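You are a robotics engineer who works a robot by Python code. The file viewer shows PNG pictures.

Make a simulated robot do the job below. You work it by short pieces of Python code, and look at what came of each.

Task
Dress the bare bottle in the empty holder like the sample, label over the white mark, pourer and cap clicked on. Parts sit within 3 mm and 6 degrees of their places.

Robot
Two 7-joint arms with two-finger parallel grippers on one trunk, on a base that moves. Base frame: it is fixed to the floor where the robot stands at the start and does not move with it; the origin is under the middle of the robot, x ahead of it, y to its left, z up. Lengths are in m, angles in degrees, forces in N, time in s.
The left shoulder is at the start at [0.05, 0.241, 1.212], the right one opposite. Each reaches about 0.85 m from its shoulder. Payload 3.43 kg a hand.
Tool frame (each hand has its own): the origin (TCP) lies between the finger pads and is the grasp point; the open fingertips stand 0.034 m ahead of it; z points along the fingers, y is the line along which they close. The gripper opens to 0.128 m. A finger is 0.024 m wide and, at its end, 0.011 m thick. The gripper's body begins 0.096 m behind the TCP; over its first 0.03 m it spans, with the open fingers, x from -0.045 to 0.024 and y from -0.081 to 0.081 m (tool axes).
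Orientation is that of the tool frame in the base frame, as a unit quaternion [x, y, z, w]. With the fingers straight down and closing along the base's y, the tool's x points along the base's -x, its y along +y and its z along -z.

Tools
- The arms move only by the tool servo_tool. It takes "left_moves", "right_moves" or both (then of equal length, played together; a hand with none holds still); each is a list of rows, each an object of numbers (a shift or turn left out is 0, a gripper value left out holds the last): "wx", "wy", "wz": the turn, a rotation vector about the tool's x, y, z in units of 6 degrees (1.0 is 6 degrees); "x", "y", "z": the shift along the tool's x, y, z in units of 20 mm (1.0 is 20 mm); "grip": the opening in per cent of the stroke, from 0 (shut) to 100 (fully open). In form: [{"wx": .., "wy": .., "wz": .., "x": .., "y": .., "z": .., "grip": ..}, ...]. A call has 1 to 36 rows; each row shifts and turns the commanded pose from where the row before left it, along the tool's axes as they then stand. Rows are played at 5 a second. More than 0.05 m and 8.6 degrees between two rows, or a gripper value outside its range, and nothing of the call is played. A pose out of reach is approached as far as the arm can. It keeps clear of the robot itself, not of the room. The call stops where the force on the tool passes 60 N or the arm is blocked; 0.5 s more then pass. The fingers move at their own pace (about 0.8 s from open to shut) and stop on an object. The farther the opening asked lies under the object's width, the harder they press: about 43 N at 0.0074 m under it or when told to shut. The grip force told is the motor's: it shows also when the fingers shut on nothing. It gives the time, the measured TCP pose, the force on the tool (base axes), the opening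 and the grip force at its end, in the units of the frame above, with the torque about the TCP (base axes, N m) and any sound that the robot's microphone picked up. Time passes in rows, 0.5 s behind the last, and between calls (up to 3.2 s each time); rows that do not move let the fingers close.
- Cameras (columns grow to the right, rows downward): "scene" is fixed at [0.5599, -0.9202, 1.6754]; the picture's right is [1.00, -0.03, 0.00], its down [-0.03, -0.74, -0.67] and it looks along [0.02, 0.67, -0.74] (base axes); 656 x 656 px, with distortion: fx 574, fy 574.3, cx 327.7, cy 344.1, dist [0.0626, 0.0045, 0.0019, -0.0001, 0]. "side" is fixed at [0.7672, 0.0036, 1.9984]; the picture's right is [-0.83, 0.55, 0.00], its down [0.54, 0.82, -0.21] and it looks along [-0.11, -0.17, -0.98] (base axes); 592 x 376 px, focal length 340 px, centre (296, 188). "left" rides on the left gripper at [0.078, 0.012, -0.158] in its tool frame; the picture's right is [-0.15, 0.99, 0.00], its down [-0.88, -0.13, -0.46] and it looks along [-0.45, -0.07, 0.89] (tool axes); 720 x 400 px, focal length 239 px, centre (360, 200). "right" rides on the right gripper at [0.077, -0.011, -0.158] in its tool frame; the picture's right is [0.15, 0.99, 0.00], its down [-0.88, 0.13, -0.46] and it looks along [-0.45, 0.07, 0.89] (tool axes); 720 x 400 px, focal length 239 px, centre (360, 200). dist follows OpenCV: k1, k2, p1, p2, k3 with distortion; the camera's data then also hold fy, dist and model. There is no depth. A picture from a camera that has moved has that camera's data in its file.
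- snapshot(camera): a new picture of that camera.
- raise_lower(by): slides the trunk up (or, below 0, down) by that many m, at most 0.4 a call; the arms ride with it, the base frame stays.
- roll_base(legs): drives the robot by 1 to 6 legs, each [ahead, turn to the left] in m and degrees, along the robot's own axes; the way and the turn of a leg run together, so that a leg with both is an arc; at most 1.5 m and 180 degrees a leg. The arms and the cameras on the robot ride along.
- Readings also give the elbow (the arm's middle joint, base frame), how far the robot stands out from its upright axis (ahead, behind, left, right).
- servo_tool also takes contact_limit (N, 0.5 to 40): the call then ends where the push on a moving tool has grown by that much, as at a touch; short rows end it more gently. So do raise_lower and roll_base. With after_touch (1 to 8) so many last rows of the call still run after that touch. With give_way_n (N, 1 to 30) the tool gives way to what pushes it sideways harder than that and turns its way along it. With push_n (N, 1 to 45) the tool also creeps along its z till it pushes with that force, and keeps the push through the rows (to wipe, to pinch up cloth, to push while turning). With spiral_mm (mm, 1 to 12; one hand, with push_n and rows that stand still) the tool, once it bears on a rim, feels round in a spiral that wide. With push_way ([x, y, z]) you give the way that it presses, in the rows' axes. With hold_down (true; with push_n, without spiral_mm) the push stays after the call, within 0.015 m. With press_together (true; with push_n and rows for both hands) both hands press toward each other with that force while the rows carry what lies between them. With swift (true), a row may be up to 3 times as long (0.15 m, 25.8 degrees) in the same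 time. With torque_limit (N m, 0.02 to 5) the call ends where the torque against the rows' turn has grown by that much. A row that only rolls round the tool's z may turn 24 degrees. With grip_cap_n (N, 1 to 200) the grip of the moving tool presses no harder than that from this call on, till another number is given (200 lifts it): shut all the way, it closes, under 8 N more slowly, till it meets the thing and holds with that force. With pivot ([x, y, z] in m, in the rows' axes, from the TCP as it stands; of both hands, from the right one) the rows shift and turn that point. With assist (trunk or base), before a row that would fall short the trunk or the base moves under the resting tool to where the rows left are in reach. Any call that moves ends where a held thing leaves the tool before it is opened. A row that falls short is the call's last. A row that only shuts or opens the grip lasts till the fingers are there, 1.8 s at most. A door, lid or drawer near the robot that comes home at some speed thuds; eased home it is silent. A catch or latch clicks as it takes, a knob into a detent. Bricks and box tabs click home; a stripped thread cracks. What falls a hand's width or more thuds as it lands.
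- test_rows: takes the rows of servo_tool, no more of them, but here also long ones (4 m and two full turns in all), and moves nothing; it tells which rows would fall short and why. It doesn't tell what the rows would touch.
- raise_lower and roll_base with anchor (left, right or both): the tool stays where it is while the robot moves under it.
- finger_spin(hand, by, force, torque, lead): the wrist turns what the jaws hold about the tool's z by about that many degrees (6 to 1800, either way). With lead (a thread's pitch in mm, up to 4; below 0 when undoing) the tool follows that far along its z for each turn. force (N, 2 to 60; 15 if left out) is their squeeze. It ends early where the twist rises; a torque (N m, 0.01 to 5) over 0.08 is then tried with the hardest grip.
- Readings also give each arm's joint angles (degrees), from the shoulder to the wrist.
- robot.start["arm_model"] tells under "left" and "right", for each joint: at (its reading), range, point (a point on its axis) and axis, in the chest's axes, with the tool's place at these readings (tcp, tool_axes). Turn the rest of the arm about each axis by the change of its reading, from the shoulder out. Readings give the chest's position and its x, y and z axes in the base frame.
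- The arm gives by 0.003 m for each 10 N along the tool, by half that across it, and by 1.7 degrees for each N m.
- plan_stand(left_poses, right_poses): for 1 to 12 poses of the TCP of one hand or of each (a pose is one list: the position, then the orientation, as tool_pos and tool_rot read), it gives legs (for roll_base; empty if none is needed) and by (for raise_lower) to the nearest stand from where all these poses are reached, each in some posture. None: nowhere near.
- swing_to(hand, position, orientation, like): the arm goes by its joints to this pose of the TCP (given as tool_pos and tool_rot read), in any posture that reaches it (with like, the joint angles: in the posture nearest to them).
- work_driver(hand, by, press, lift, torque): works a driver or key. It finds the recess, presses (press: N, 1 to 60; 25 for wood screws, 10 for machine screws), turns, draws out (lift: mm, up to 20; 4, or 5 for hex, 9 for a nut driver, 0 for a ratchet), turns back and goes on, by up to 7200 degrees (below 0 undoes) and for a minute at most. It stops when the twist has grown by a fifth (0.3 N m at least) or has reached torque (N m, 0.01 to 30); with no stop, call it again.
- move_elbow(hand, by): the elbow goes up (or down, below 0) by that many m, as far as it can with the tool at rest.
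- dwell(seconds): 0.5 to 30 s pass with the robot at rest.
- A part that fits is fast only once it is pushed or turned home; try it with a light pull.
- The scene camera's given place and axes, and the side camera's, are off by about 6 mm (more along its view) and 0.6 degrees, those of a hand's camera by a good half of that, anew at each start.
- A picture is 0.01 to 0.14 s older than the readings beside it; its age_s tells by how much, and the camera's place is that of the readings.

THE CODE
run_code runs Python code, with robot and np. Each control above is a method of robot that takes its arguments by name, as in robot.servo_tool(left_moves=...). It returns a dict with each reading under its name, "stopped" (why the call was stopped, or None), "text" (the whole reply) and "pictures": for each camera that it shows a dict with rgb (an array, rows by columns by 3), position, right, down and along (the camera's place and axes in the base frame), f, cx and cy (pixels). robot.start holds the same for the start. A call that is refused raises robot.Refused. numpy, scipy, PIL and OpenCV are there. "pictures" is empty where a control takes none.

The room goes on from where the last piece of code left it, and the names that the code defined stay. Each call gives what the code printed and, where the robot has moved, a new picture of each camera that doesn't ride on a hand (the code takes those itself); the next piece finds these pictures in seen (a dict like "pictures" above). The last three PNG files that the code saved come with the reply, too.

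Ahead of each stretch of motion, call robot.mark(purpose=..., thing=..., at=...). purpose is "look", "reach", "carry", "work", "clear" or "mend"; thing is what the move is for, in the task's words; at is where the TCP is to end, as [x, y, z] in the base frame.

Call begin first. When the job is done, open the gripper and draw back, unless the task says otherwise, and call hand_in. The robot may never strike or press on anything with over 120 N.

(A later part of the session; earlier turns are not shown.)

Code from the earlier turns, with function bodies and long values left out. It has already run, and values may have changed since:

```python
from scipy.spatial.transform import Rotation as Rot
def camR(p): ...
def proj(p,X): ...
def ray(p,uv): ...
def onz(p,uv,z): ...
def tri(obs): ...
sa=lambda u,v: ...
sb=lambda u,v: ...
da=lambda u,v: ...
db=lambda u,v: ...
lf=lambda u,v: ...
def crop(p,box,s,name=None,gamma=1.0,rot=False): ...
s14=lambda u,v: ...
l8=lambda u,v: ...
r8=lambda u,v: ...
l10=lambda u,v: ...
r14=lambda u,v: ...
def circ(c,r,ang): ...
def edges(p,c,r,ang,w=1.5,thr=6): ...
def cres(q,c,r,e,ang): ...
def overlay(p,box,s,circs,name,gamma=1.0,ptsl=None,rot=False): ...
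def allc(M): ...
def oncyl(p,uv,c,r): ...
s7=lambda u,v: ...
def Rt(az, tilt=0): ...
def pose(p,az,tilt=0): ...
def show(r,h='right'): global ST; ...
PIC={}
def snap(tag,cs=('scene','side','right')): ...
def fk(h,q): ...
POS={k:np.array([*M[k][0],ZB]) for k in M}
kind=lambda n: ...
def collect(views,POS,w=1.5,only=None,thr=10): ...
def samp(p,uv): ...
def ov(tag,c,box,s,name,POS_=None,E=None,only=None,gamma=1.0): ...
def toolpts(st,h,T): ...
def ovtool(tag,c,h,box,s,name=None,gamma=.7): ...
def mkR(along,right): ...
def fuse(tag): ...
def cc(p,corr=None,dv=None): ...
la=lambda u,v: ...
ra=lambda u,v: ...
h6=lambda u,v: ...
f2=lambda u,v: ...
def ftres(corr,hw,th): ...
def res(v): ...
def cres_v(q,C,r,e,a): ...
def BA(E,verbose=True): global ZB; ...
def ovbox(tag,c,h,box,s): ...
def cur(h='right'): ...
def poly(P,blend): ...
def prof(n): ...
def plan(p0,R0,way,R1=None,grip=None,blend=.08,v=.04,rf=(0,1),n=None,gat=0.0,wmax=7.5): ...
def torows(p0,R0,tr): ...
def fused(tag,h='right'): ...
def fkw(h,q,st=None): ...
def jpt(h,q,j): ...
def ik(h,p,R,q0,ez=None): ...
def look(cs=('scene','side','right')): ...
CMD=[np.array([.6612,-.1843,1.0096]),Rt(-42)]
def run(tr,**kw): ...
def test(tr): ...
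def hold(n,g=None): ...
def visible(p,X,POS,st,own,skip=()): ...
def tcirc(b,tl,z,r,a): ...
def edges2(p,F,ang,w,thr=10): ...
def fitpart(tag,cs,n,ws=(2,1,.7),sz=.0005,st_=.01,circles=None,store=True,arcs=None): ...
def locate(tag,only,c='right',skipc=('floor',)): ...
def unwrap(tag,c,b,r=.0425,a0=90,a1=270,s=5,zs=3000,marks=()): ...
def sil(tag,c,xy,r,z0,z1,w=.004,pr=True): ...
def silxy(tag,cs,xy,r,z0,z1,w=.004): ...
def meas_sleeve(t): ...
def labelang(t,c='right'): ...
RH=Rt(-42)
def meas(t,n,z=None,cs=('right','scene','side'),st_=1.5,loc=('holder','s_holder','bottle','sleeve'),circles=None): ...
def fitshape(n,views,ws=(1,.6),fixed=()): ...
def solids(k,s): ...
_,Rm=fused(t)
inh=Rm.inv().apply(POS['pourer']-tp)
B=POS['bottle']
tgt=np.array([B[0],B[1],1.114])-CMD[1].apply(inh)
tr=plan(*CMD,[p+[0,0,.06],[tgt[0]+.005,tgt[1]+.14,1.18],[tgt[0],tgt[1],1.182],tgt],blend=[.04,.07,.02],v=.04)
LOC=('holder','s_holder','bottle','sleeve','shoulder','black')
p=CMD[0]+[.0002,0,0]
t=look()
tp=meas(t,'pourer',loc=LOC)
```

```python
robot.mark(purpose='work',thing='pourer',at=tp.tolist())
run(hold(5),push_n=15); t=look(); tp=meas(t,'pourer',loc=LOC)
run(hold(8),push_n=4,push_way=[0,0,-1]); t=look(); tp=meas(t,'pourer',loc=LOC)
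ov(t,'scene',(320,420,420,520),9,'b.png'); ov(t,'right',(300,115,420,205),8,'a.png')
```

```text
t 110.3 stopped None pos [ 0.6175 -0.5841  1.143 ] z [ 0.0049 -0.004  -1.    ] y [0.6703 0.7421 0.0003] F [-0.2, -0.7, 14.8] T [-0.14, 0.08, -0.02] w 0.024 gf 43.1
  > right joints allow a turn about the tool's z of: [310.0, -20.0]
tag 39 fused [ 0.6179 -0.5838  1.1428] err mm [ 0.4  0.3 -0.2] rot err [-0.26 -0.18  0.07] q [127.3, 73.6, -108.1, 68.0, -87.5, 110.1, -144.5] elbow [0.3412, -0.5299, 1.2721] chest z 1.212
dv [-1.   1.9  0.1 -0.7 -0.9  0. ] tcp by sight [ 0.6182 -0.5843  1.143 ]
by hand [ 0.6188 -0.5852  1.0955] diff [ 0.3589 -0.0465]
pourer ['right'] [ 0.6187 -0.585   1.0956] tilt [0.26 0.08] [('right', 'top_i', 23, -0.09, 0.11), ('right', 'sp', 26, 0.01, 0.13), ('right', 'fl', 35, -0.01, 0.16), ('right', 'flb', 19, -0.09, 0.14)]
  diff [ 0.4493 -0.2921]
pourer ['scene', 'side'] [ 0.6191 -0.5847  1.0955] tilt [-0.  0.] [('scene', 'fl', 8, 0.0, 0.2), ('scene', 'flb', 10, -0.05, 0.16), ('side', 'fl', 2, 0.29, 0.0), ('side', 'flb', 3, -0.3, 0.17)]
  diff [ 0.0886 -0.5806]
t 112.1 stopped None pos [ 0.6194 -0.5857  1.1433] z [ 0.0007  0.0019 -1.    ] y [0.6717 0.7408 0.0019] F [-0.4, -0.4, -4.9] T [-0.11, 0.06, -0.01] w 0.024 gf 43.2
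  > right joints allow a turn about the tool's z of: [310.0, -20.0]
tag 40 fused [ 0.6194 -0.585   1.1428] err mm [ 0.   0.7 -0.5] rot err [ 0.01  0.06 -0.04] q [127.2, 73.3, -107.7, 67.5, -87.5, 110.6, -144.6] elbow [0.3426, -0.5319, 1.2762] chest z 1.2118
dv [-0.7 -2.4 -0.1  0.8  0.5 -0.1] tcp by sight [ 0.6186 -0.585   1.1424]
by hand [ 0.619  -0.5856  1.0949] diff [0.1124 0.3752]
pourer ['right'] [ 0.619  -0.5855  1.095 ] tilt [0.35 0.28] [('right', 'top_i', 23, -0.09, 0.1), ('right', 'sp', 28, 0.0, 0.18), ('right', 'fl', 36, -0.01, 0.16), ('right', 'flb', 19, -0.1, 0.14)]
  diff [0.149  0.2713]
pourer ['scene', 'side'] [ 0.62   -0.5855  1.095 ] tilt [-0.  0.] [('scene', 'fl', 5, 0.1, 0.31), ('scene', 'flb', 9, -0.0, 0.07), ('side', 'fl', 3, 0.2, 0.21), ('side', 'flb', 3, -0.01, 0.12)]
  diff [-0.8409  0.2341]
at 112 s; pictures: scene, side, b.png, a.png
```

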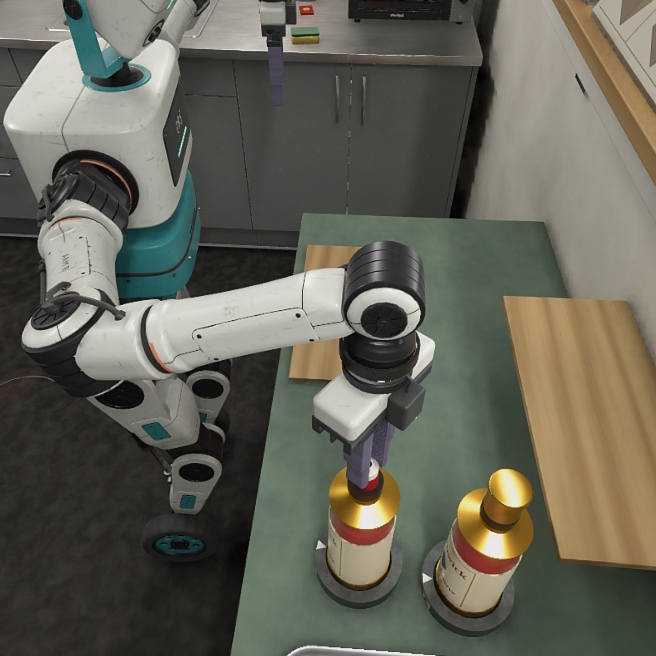

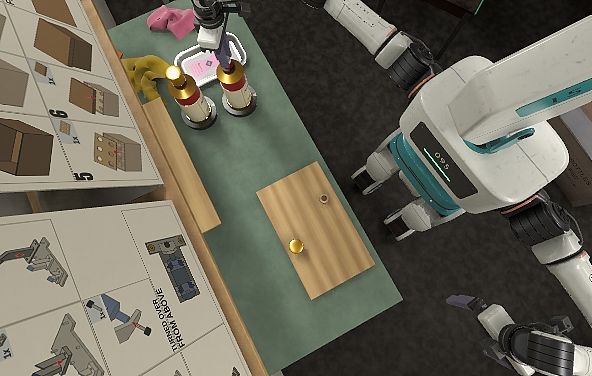

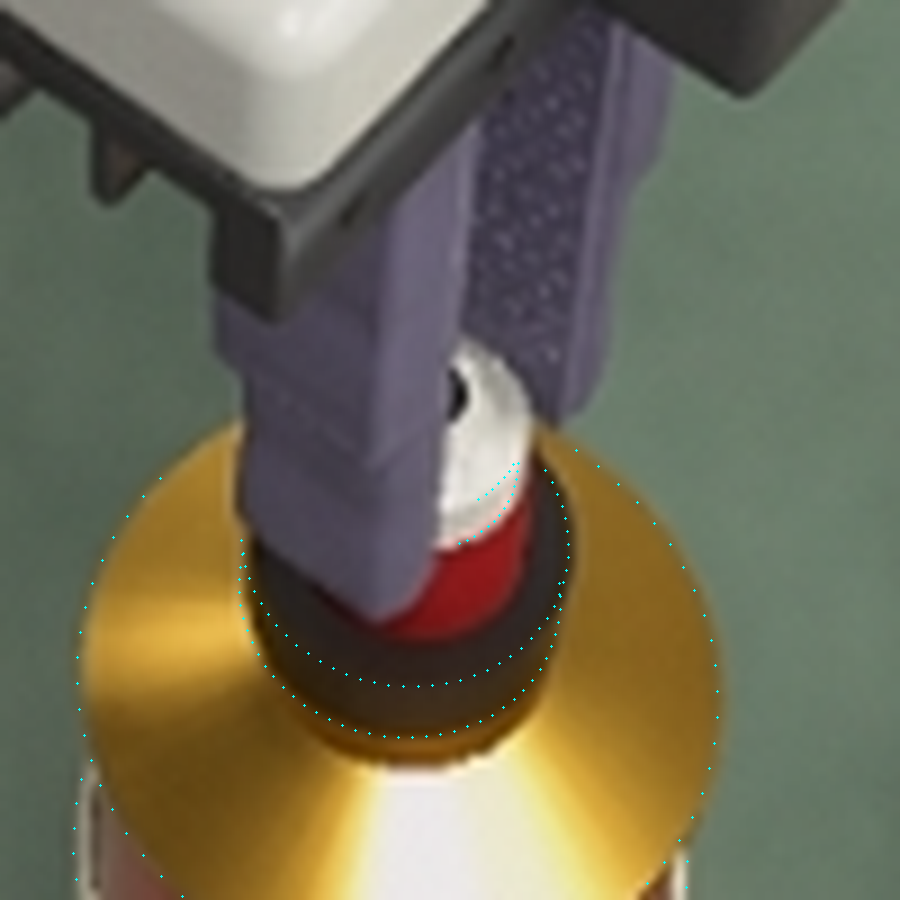

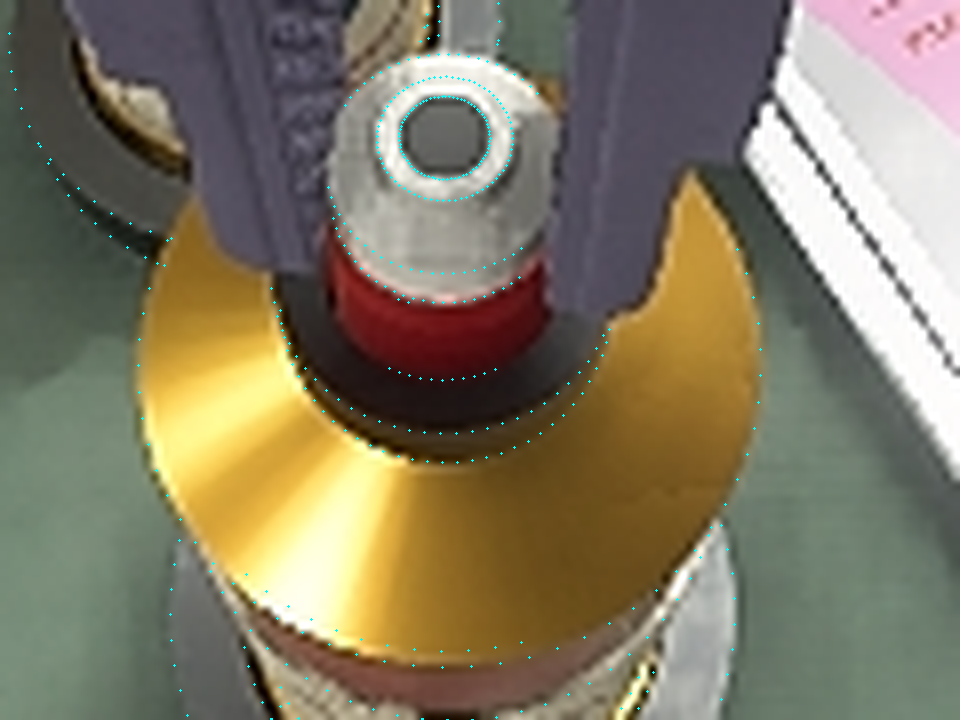

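```python
POS['pourer']=np.array([.6192,-.5853,1.095]); CMD[0]=np.array([.6192,-.585,1.143]); p=CMD[0].copy(); s=POS['cap']
tr=plan(p,CMD[1],[p+[0,0,.04],[s[0]-.04,s[1]-.18,1.12],[s[0],s[1],1.0],[s[0],s[1],.94]],blend=[.022,.1,.05],v=.042,grip=.068,gat=.15)
if test(tr):
    robot.mark(purpose='clear',thing='pourer',at=(p+[0,0,.04]).tolist())
    run(hold(1,.05))
    robot.mark(purpose='reach',thing='cap',at=[float(s[0]),float(s[1]),.912])
    run(tr); t=look()
    fitpart(t,['scene','side'],'pourer',sz=.002,st_=2,ws=(1.5,1,.7),store=False);fitpart(t,['scene','side'],'pourer',sz=.0003,ws=(1.5,1,.7)); fitpart(t,['scene','side'],'black',sz=.0003,ws=(1,.7)); fitpart(t,['scene','side'],'shoulder',sz=.0003,ws=(1,.7));fitpart(t,['scene','side'],'sleeve',sz=.0003,ws=(1,.7))
    tp=locate(t,['cap','tan'])
    ov(t,'right',(200,40,520,280),3,'a.png'); ov(t,'scene',(290,440,540,640),5,'b.png')
```

```text
20 rows: every row is in reach
t 113.3 stopped None pos [ 0.6179 -0.5845  1.1429] z [ 0.0019 -0.0007 -1.    ] y [0.6717 0.7408 0.0007] F [-0.2, 0.4, -0.9] T [0.0, -0.01, 0.0] w 0.0501 gf 0.1
  > right joints allow a turn about the tool's z of: [310.0, -20.0]
t 117.8 stopped None pos [ 0.739  -0.0364  0.9439] z [ 0.0004 -0.0045 -1.    ] y [ 0.6703  0.7421 -0.003 ] F [-0.6, 0.2, -0.4] T [0.02, -0.03, -0.03] w 0.0681 gf 0.0
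  > right joints allow a turn about the tool's z of: [270.0, -90.0]
tag 41 fused [ 0.7394 -0.0357  0.9441] err mm [-0.8 -0.4  4.1] rot err [-0.26 -0.01  0.05] q [96.9, 8.9, -108.4, 67.5, -77.0, 76.9, -81.5] elbow [0.5608, -0.2689, 1.2437] chest z 1.2121
pourer ['scene', 'side'] [ 0.62   -0.5848  1.0949] tilt [ 0.22 -0.11] [('scene', 'top_i', 16, 0.04, 0.08), ('scene', 'sp', 18, 0.37, 0.25), ('scene', 'fl', 42, -0.09, 0.13), ('scene', 'flb', 25, -0.09, 0.12), ('side', 'top_i', 16, 0.21, 0.09), ('side', 'sp', 1, 0.07, 0.0), ('side', 'fl', 15, 0.0, 0.29), ('side', 'flb', 10, -0.11, 0.1)]
pourer ['scene', 'side'] [ 0.62  -0.585  1.095] tilt [ 0. -0.] [('scene', 'top_i', 16, 0.02, 0.1), ('scene', 'sp', 17, 0.37, 0.24), ('scene', 'fl', 42, -0.08, 0.13), ('scene', 'flb', 26, -0.08, 0.16), ('side', 'top_i', 16, 0.25, 0.08), ('side', 'sp', 1, -0.01, 0.0), ('side', 'fl', 15, 0.0, 0.29), ('side', 'flb', 10, -0.1, 0.1)]
black ['scene', 'side'] [ 0.6194 -0.5847  1.072 ] tilt [-0. -0.] [('scene', 'top_o', 31, -0.02, 0.17), ('scene', 'bot', 36, -0.01, 0.2), ('side', 'top_o', 12, 0.24, 0.24), ('side', 'top_i', 6, -0.01, 0.26), ('side', 'bot', 10, -0.09, 0.2)]
shoulder ['scene', 'side'] [ 0.62   -0.5854  1.0486] tilt [0. 0.] [('scene', 'bot', 104, -0.0, 0.16), ('side', 'bot', 44, 0.0, 0.15)]
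sleeve ['scene', 'side'] [ 0.6194 -0.5853  0.8823] tilt [-0.  0.] [('scene', 'top_o', 43, 0.19, 0.15), ('scene', 'top_i', 44, -0.01, 0.12), ('scene', 'bot', 30, -0.11, 0.18), ('side', 'top_o', 23, 0.31, 0.31), ('side', 'top_i', 19, 0.01, 0.29), ('side', 'bot', 18, 0.0, 0.31)]
dv [-0.3 -0.   1.7  0.6 -0.1 -1.7] tcp by sight [ 0.7397 -0.036   0.9436]
at 118 s; pictures: scene, side, a.png, b.png
```

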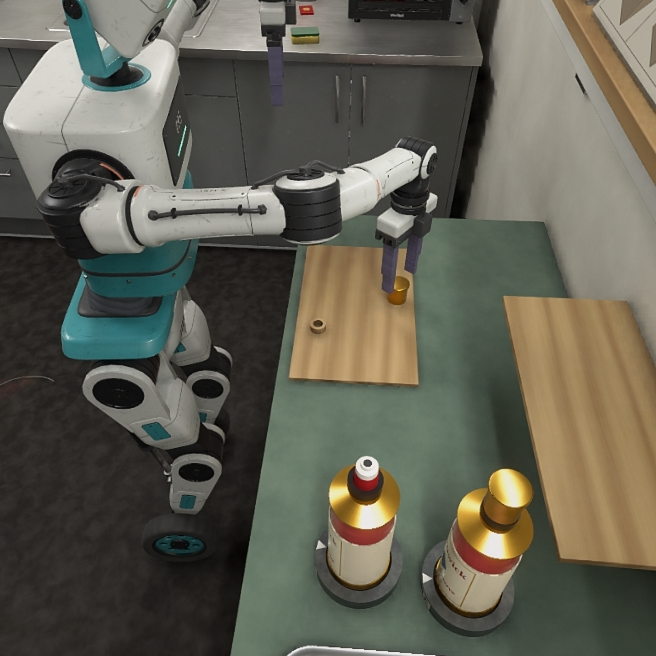

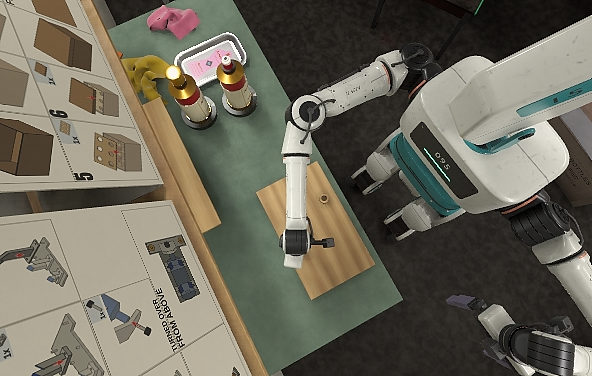

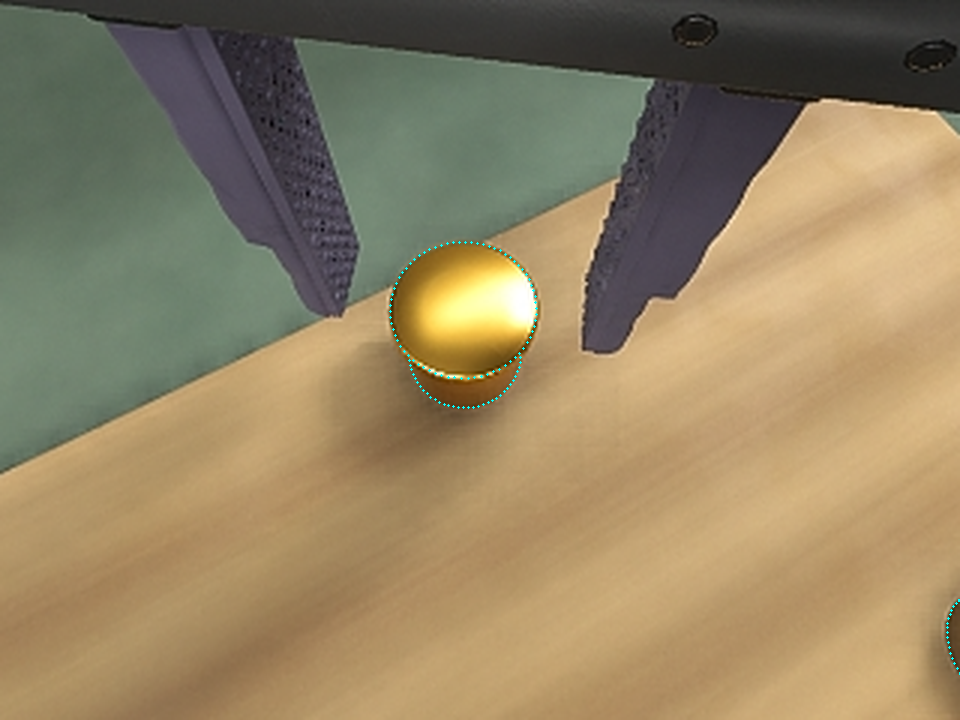

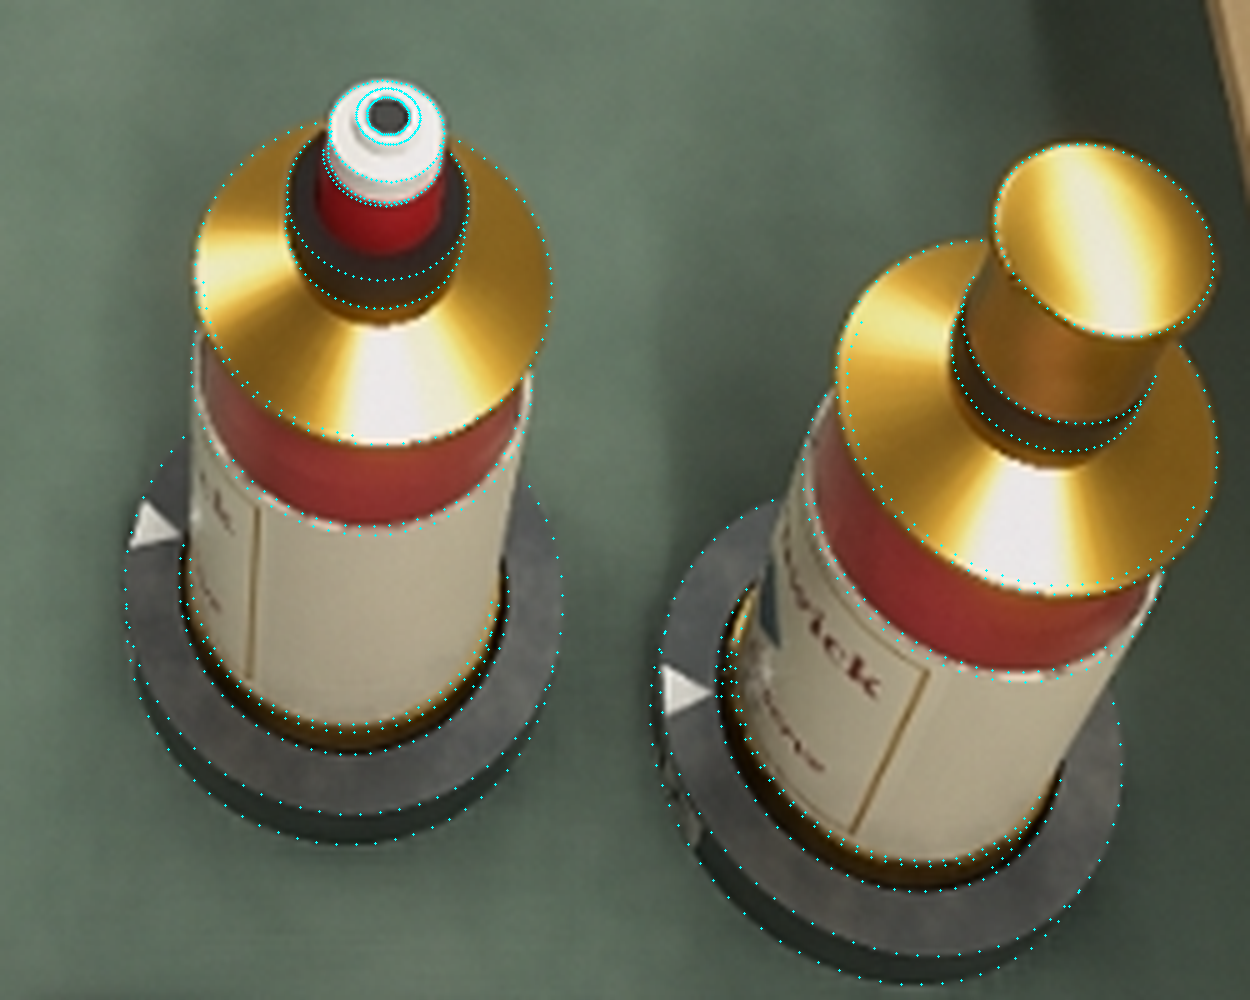

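```python
POS['bottle']=np.array([.61995,-.585,.8638]); B=POS['bottle']
CMD[0]=np.array([.7397,-.0359,.9432]); CMD[1]=Rot.from_rotvec(np.radians([-.17,-.1,-.16]))*RH
run(plan(*CMD,[[s[0],s[1],.915]],v=.012,grip=.058)); t=look()
tp=locate(t,['cap','tan']); print((s-tp)*1000)
E=fitshape('cap',[(t,'right'),('41','right'),('13','right'),('3','right'),('0','scene'),('0','side')],fixed=['bot'])
fitpart(t,['right'],'cap',sz=.0003,ws=(1,.7),st_=3,store=False)
if abs(tp[2]-.915)<.004 and np.linalg.norm(tp[:2]-s[:2])<.0028:
    run(hold(1,0.0),grip_cap_n=45); t=look()
    PIC[t]['right']['dv']=PIC[str(int(t)-1)]['right']['dv']
    x,E=fitpart(t,['right'],'cap',sz=.0003,ws=(2.5,1,.7))
    x,E=fitpart(t,['right'],'cap',sz=.0003,ws=(1,.7),st_=3,store=False)
ov(t,'right',(300,115,430,225),8,'a.png',E=E)
```

```text
t 118.9 stopped None pos [ 0.7419 -0.0356  0.9158] z [ 0.0004 -0.0045 -1.    ] y [ 0.6703  0.7421 -0.003 ] F [-0.2, 0.7, -0.6] T [0.0, -0.04, -0.06] w 0.0582 gf 0.1
  > right joints allow a turn about the tool's z of: [260.0, -90.0]
tag 42 fused [ 0.7417 -0.0349  0.9155] err mm [1.6 0.4 0.5] rot err [-0.03  0.03 -0.03] q [93.9, 8.0, -109.5, 65.8, -78.6, 74.5, -82.0] elbow [0.5597, -0.2674, 1.2289] chest z 1.2133
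dv [-0.3 -1.1  2.2  0.  -0.6 -0. ] tcp by sight [ 0.7418 -0.0349  0.9145]
[ -1.566   -0.3884 -56.8132]
{'top_o': [43.57, 22.2], 'bot': [-0.0, 19.99]} [-0.   0.   0.1 -0.1  0.1  0.   0.   0.1 -0.2 -0.1  0.1 -0.2  0.1  0.   0.  -0.1 -0.1  0. ]
cap ['right'] [ 0.7401 -0.0347  0.8577] tilt [0.73 0.65] [('right', 'top_o', 75, 0.02, 0.27), ('right', 'bot', 37, 0.03, 0.22)]
t 120.4 stopped None pos [ 0.7417 -0.0354  0.9156] z [ 0.003  -0.0033 -1.    ] y [ 0.6703  0.7421 -0.0004] F [0.8, 0.7, 0.2] T [0.04, 0.0, -0.01] w 0.0443 gf 42.7
  > right joints allow a turn about the tool's z of: [260.0, -90.0]
tag 43 fused [ 0.7416 -0.0347  0.9153] err mm [1.4 0.6 0.3] rot err [ 0.02 -0.07 -0.02] q [93.8, 8.1, -109.5, 65.9, -78.7, 74.4, -81.9] elbow [0.5597, -0.2674, 1.2289] chest z 1.2133
cap ['right'] [ 0.741  -0.0339  0.8577] tilt [-0.  0.] [('right', 'top_o', 82, 0.05, 0.31), ('right', 'bot', 34, -0.04, 0.27)]
cap ['right'] [ 0.7407 -0.0342  0.8576] tilt [-0.57  0.74] [('right', 'top_o', 85, 0.02, 0.29), ('right', 'bot', 33, 0.01, 0.21)]
at 120 s; pictures: scene, side, a.png
```

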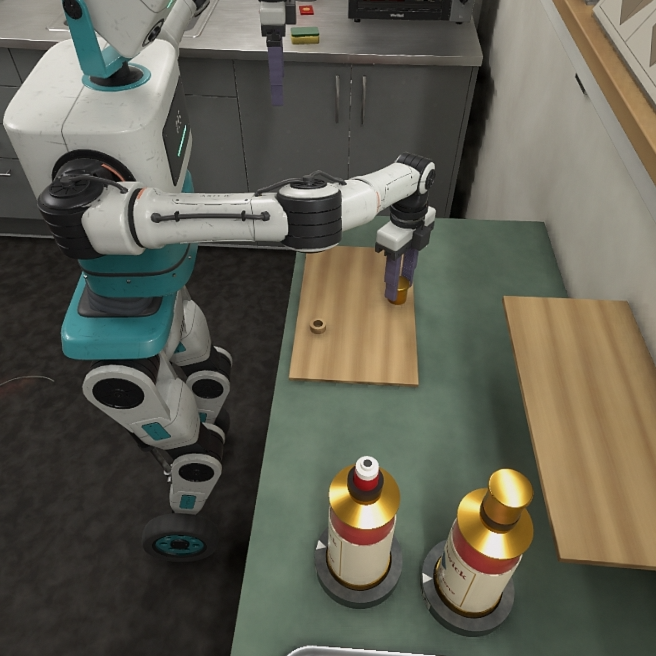

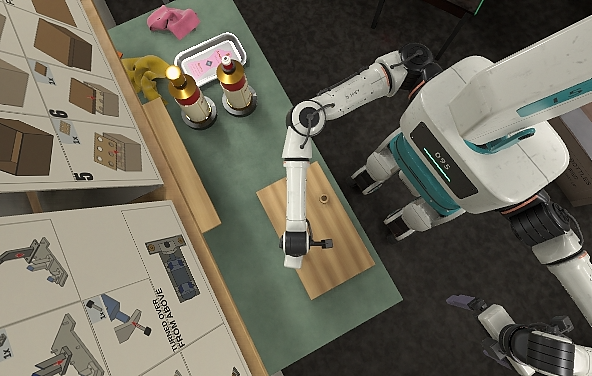

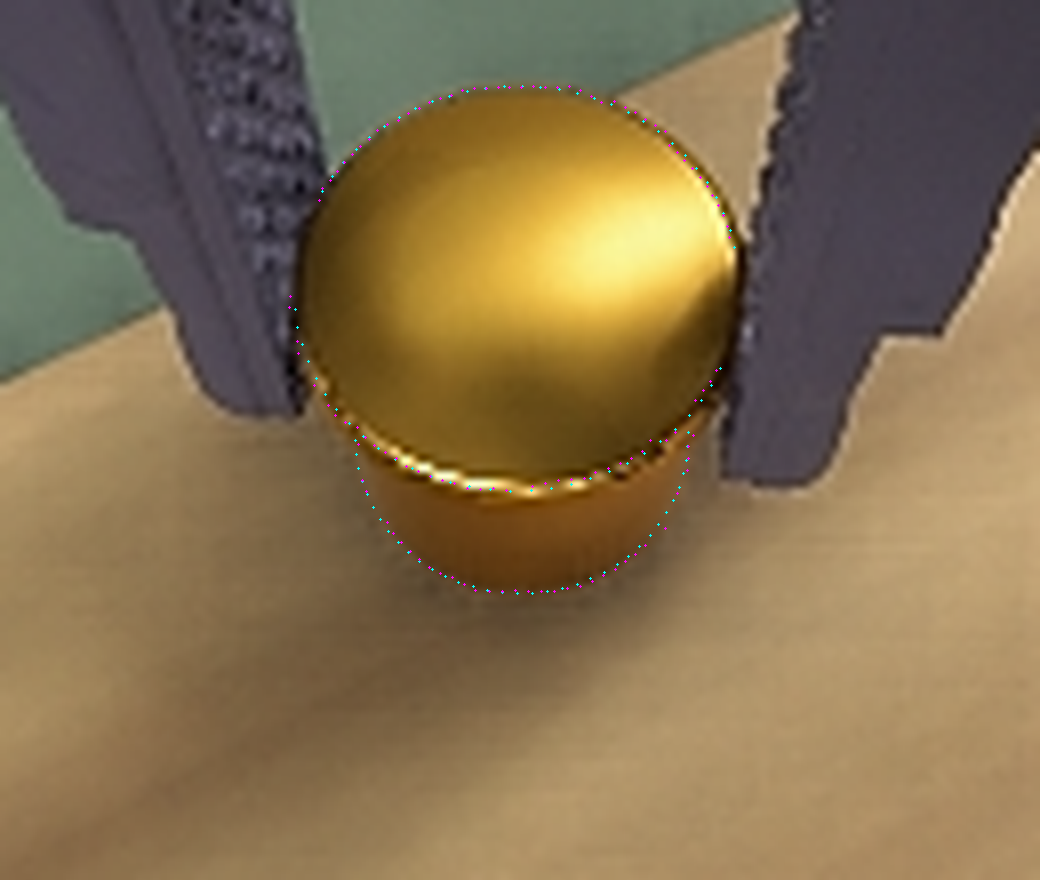

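```python
_,Rm=fused(t); inh=Rm.inv().apply(np.array([.7409,-.0341,.8577])-np.array([.7417,-.0347,.9144])); print(inh)
CMD[0]=np.array([.741,-.035,.9148]); p=CMD[0].copy()
tgt=np.array([B[0],B[1],1.124])-CMD[1].apply(inh)
robot.mark(purpose='carry',thing='cap',at=(np.array([B[0],B[1],1.086])-CMD[1].apply(inh)).tolist())
tr=plan(*CMD,[p+[0,0,.06],[tgt[0]+.03,tgt[1]+.16,1.198],[tgt[0],tgt[1],1.20],tgt],blend=[.04,.08,.018],v=.04)
LOC=('holder','s_holder','pourer','sleeve','shoulder','black')
if test(tr):
    run(tr); t=look(); tp=meas(t,'cap',loc=LOC)
    ov(t,'scene',(320,410,420,520),9,'b.png'); ov(t,'right',(300,105,430,225),8,'a.png')
```

```text
[ 0.0012 -0.0001  0.0567]
21 rows: every row is in reach
t 125.0 stopped None pos [ 0.6193 -0.5858  1.1769] z [ 0.0023 -0.0052 -1.    ] y [ 0.6703  0.7421 -0.0023] F [0.0, -0.2, -0.1] T [-0.03, -0.02, 0.01] w 0.0443 gf 42.4
  > right joints allow a turn about the tool's z of: [320.0, -20.0]
tag 44 fused [ 0.6189 -0.5855  1.1772] err mm [-1.9  0.1 -3.5] rot err [-0.08 -0.02  0.04] q [133.7, 69.7, -112.3, 63.0, -86.1, 113.3, -146.4] elbow [0.3483, -0.5247, 1.2924] chest z 1.2122
dv [-0.   0.  -0.5 -0.2 -0.5 -0.4] tcp by sight [ 0.6189 -0.5854  1.1773]
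by hand [ 0.618  -0.5849  1.1206] diff [ 1.9147 -0.1184]
cap ['right'] [ 0.618  -0.5849  1.1205] tilt [ 0.   -0.66] [('right', 'top_o', 81, 0.05, 0.23), ('right', 'bot', 39, 0.01, 0.15)]
  diff [ 1.9202 -0.1266]
cap ['scene', 'side'] [ 0.6179 -0.5852  1.1207] tilt [-0. -0.] [('scene', 'top_o', 23, 0.07, 0.09), ('scene', 'bot', 16, -0.21, 0.18), ('side', 'top_o', 11, -0.2, 0.2), ('side', 'bot', 8, 0.2, 0.17)]
  diff [2.0615 0.2374]
at 125 s; pictures: scene, side, b.png, a.png
```

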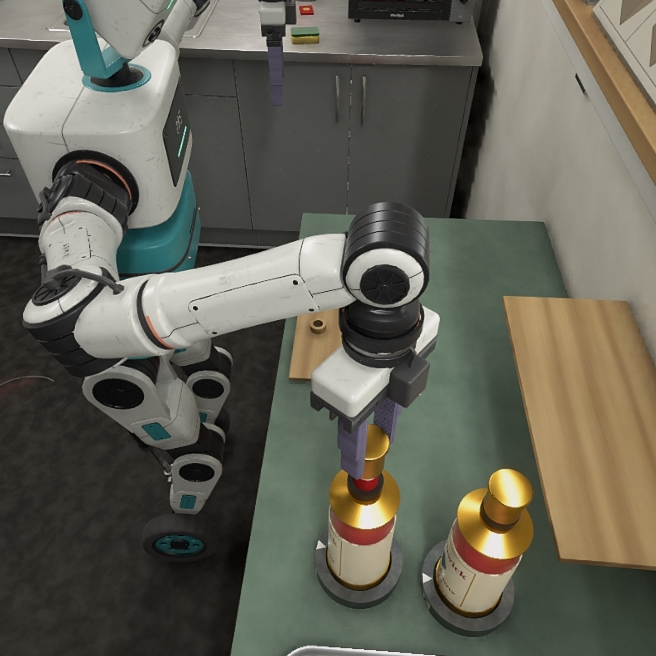

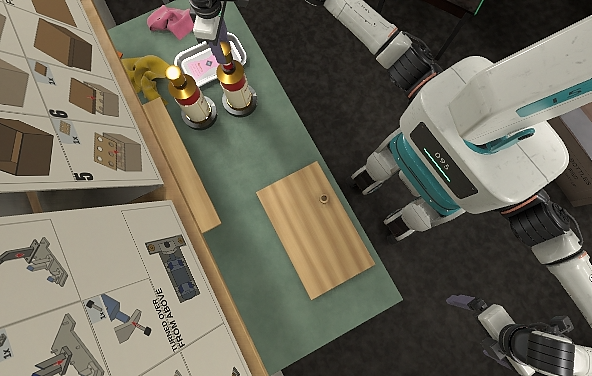

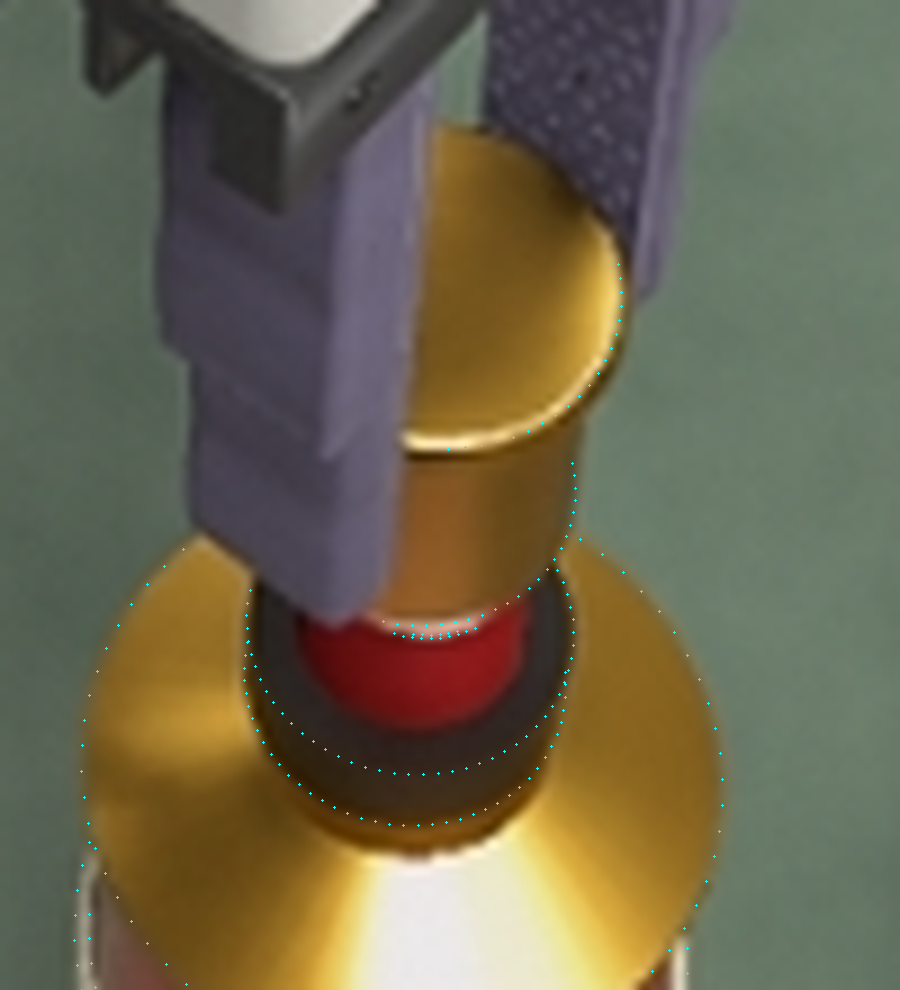

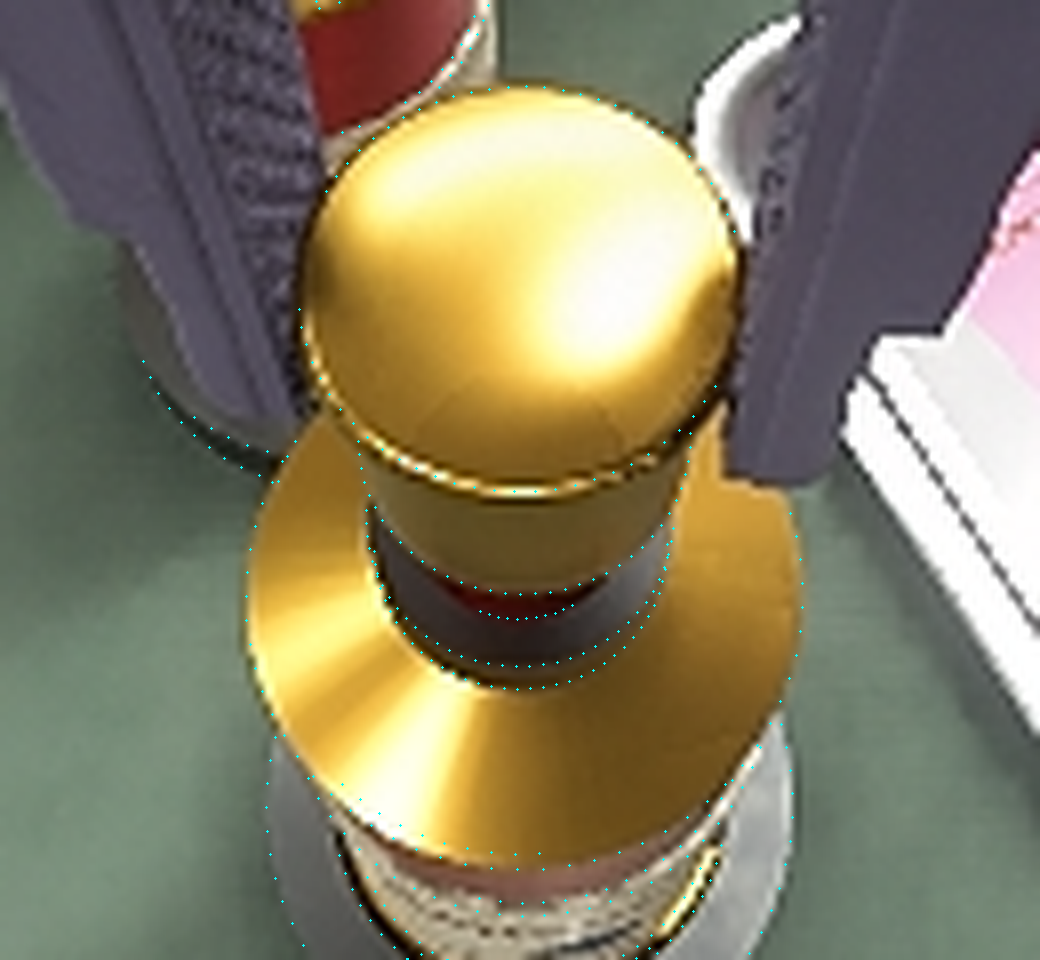

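```python
CMD[0]=tp.copy(); p=CMD[0]+[.002,0.0001,0]
run([(p,CMD[1],None)]*8,push_n=3); t=look(); tp=meas(t,'cap',loc=('holder','s_holder','sleeve','shoulder','black'))
ov(t,'scene',(320,410,420,520),7,'b.png')
```

```text
t 126.9 stopped None pos [ 0.6209 -0.585   1.1676] z [ 0.003  -0.0033 -1.    ] y [ 0.6703  0.7421 -0.0004] F [0.1, 0.5, -0.7] T [0.01, 0.01, -0.01] w 0.0443 gf 42.5
  > right joints allow a turn about the tool's z of: [310.0, -20.0]
tag 45 fused [ 0.621  -0.5845  1.1678] err mm [0.1 0.5 0.2] rot err [ 0.02 -0.02  0.  ] q [132.6, 70.4, -112.3, 63.9, -86.0, 112.0, -146.0] elbow [0.348, -0.5269, 1.2886] chest z 1.2121
dv [-1.5  0.4 -0.1  0.3  0.6 -0.1] tcp by sight [ 0.6207 -0.5852  1.168 ]
by hand [ 0.6199 -0.5846  1.1113] diff [ 0.0883 -0.4273]
cap ['right'] [ 0.6199 -0.5847  1.111 ] tilt [-0.03 -0.62] [('right', 'top_o', 84, 0.03, 0.21), ('right', 'bot', 37, -0.0, 0.14)]
  diff [ 0.0729 -0.3407]
cap ['scene', 'side'] [ 0.6197 -0.585   1.1111] tilt [ 0. -0.] [('scene', 'top_o', 20, 0.01, 0.17), ('scene', 'bot', 22, 0.0, 0.16), ('side', 'top_o', 7, -0.0, 0.41), ('side', 'bot', 8, -0.12, 0.2)]
  diff [ 0.2255 -0.0153]
at 127 s; pictures: scene, side, b.png
```

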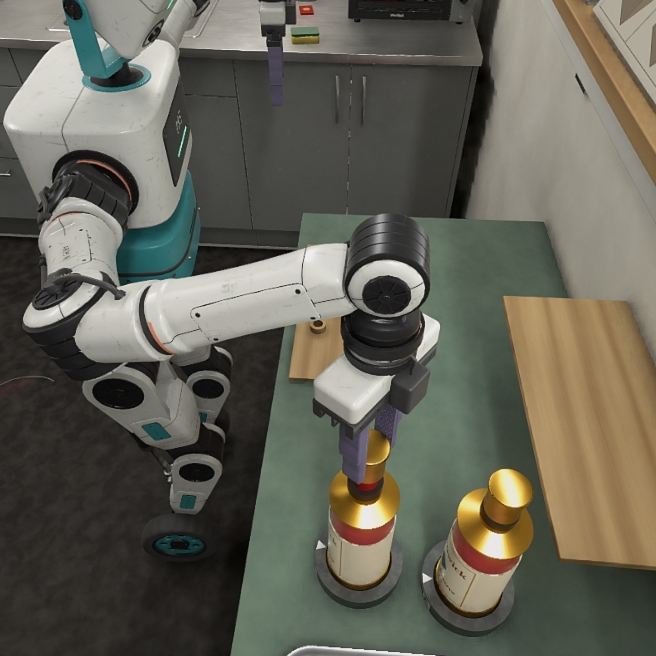

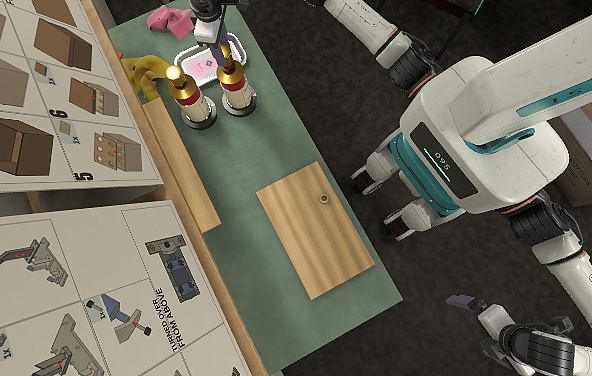

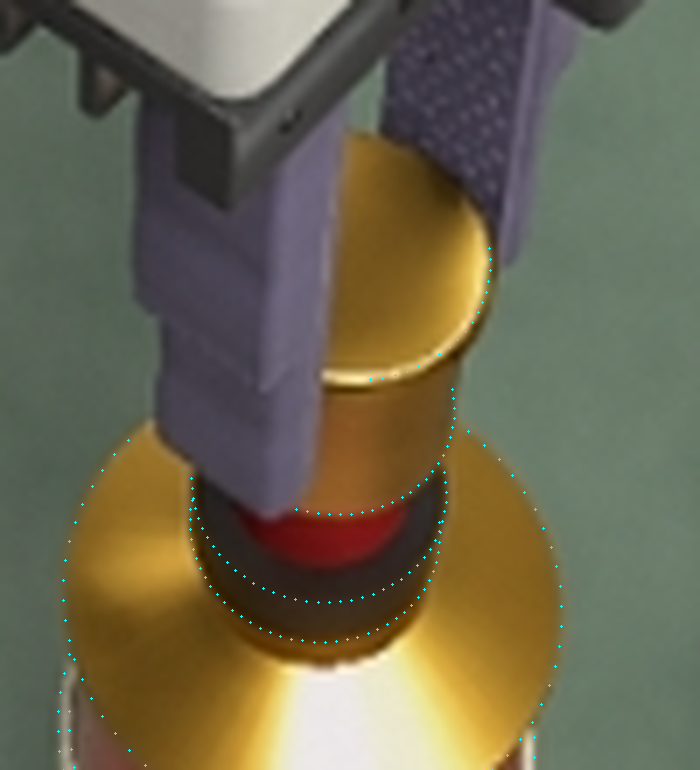

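```python
CMD[0]=tp.copy()
run(hold(14),push_n=5); t=look(); tp=meas(t,'cap',loc=('holder','s_holder','sleeve','shoulder'))
ov(t,'scene',(320,410,420,520),7,'b.png'); ov(t,'right',(300,105,430,225),6,'a.png')
```

```text
t 129.9 stopped None pos [ 0.6219 -0.586   1.1428] z [ 0.0049 -0.004  -1.    ] y [0.6717 0.7408 0.0003] F [-1.0, -0.9, 5.7] T [-0.04, 0.03, 0.0] w 0.0443 gf 42.4
  > right joints allow a turn about the tool's z of: [310.0, -20.0]
tag 46 fused [ 0.6211 -0.5854  1.1433] err mm [-0.8  0.6  0.5] rot err [-0.06 -0.19 -0.06] q [130.3, 72.6, -112.4, 67.1, -86.1, 109.2, -144.8] elbow [0.3416, -0.5279, 1.2767] chest z 1.2123
dv [-0.  -0.2 -0.5 -0.1 -0.3 -0.2] tcp by sight [ 0.6209 -0.5852  1.1434]
by hand [ 0.6202 -0.5847  1.0867] diff [-0.2944 -0.2965]
cap ['right'] [ 0.6201 -0.5847  1.0864] tilt [-0.08 -0.59] [('right', 'top_o', 86, 0.03, 0.19), ('right', 'bot', 39, -0.0, 0.13)]
  diff [-0.1603 -0.263 ]
cap ['scene', 'side'] [ 0.6202 -0.5841  1.0866] tilt [-0. -0.] [('scene', 'top_o', 16, 0.06, 0.12), ('scene', 'bot', 18, -0.03, 0.19), ('side', 'top_o', 11, -0.09, 0.25), ('side', 'bot', 6, 0.3, 0.18)]
  diff [-0.2652 -0.9102]
at 130 s; pictures: scene, side, b.png, a.png
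```

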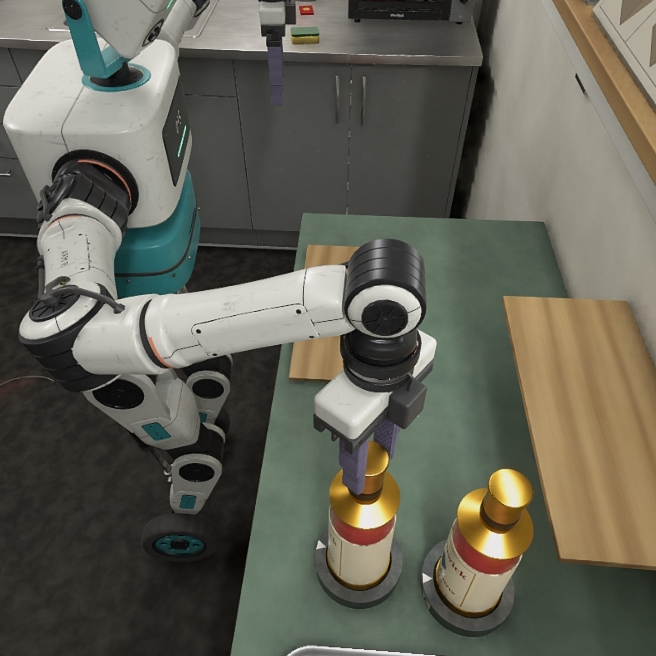

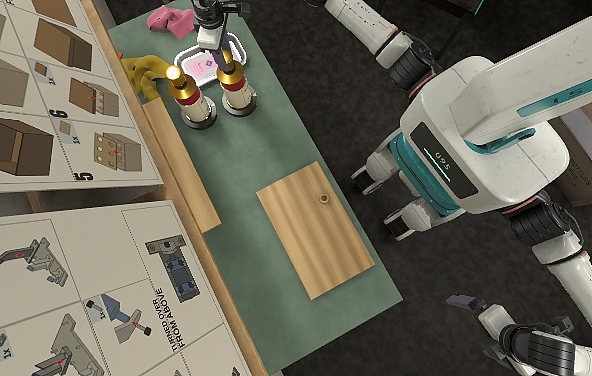

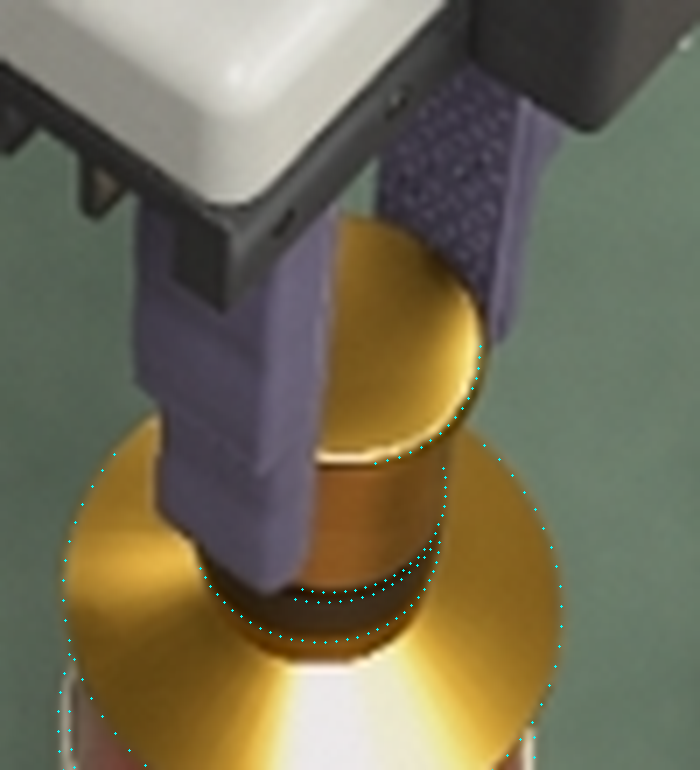

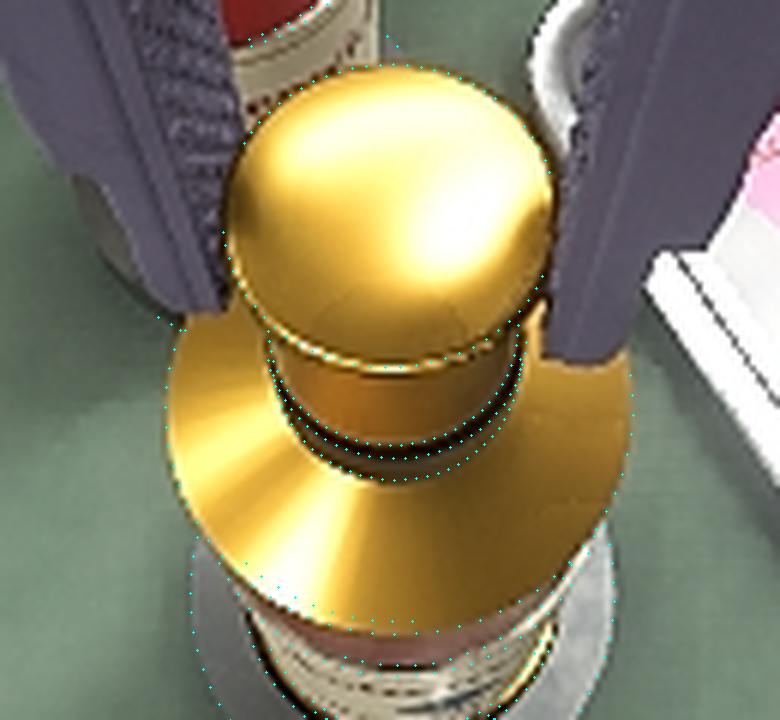

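```python
robot.mark(purpose='work',thing='cap',at=tp.tolist())
r=run(hold(6),push_n=18); t=look(); tp=meas(t,'cap',loc=('holder','s_holder','sleeve','shoulder'))
ov(t,'scene',(320,410,420,520),7,'b.png'); ov(t,'right',(300,105,430,225),6,'a.png')
```

```text
t 131.3 stopped None pos [ 0.6195 -0.5828  1.1429] z [ 0.0046 -0.0103 -0.9999] y [ 0.6703  0.7421 -0.0046] F [0.0, -2.6, 17.3] T [-0.11, 0.23, 0.02] w 0.0443 gf 43.2
  > right joints allow a turn about the tool's z of: [310.0, -20.0]
  > heard: snap
tag 47 fused [ 0.6204 -0.5831  1.1431] err mm [ 0.9 -0.3  0.2] rot err [-0.37 -0.21  0.01] q [130.0, 72.7, -112.2, 67.4, -86.3, 109.0, -144.7] elbow [0.3415, -0.533, 1.2791] chest z 1.2099
dv [-0.8  0.3  0.2  1.3  0.1 -0.2] tcp by sight [ 0.6205 -0.5836  1.1433]
by hand [ 0.6199 -0.5834  1.0865] diff [ 0.065  -1.6144]
cap ['right'] [ 0.6196 -0.5834  1.0863] tilt [-0.26 -0.35] [('right', 'top_o', 88, 0.05, 0.2), ('right', 'bot', 35, 0.0, 0.13)]
  diff [ 0.3419 -1.6244]
cap ['scene', 'side'] [ 0.62   -0.5839  1.0864] tilt [-0. -0.] [('scene', 'top_o', 20, 0.03, 0.09), ('scene', 'bot', 18, -0.11, 0.2), ('side', 'top_o', 7, -0.19, 0.2), ('side', 'bot', 7, -0.02, 0.23)]
  diff [-0.0562 -1.0569]
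at 131 s; pictures: scene, side, b.png, a.png
```

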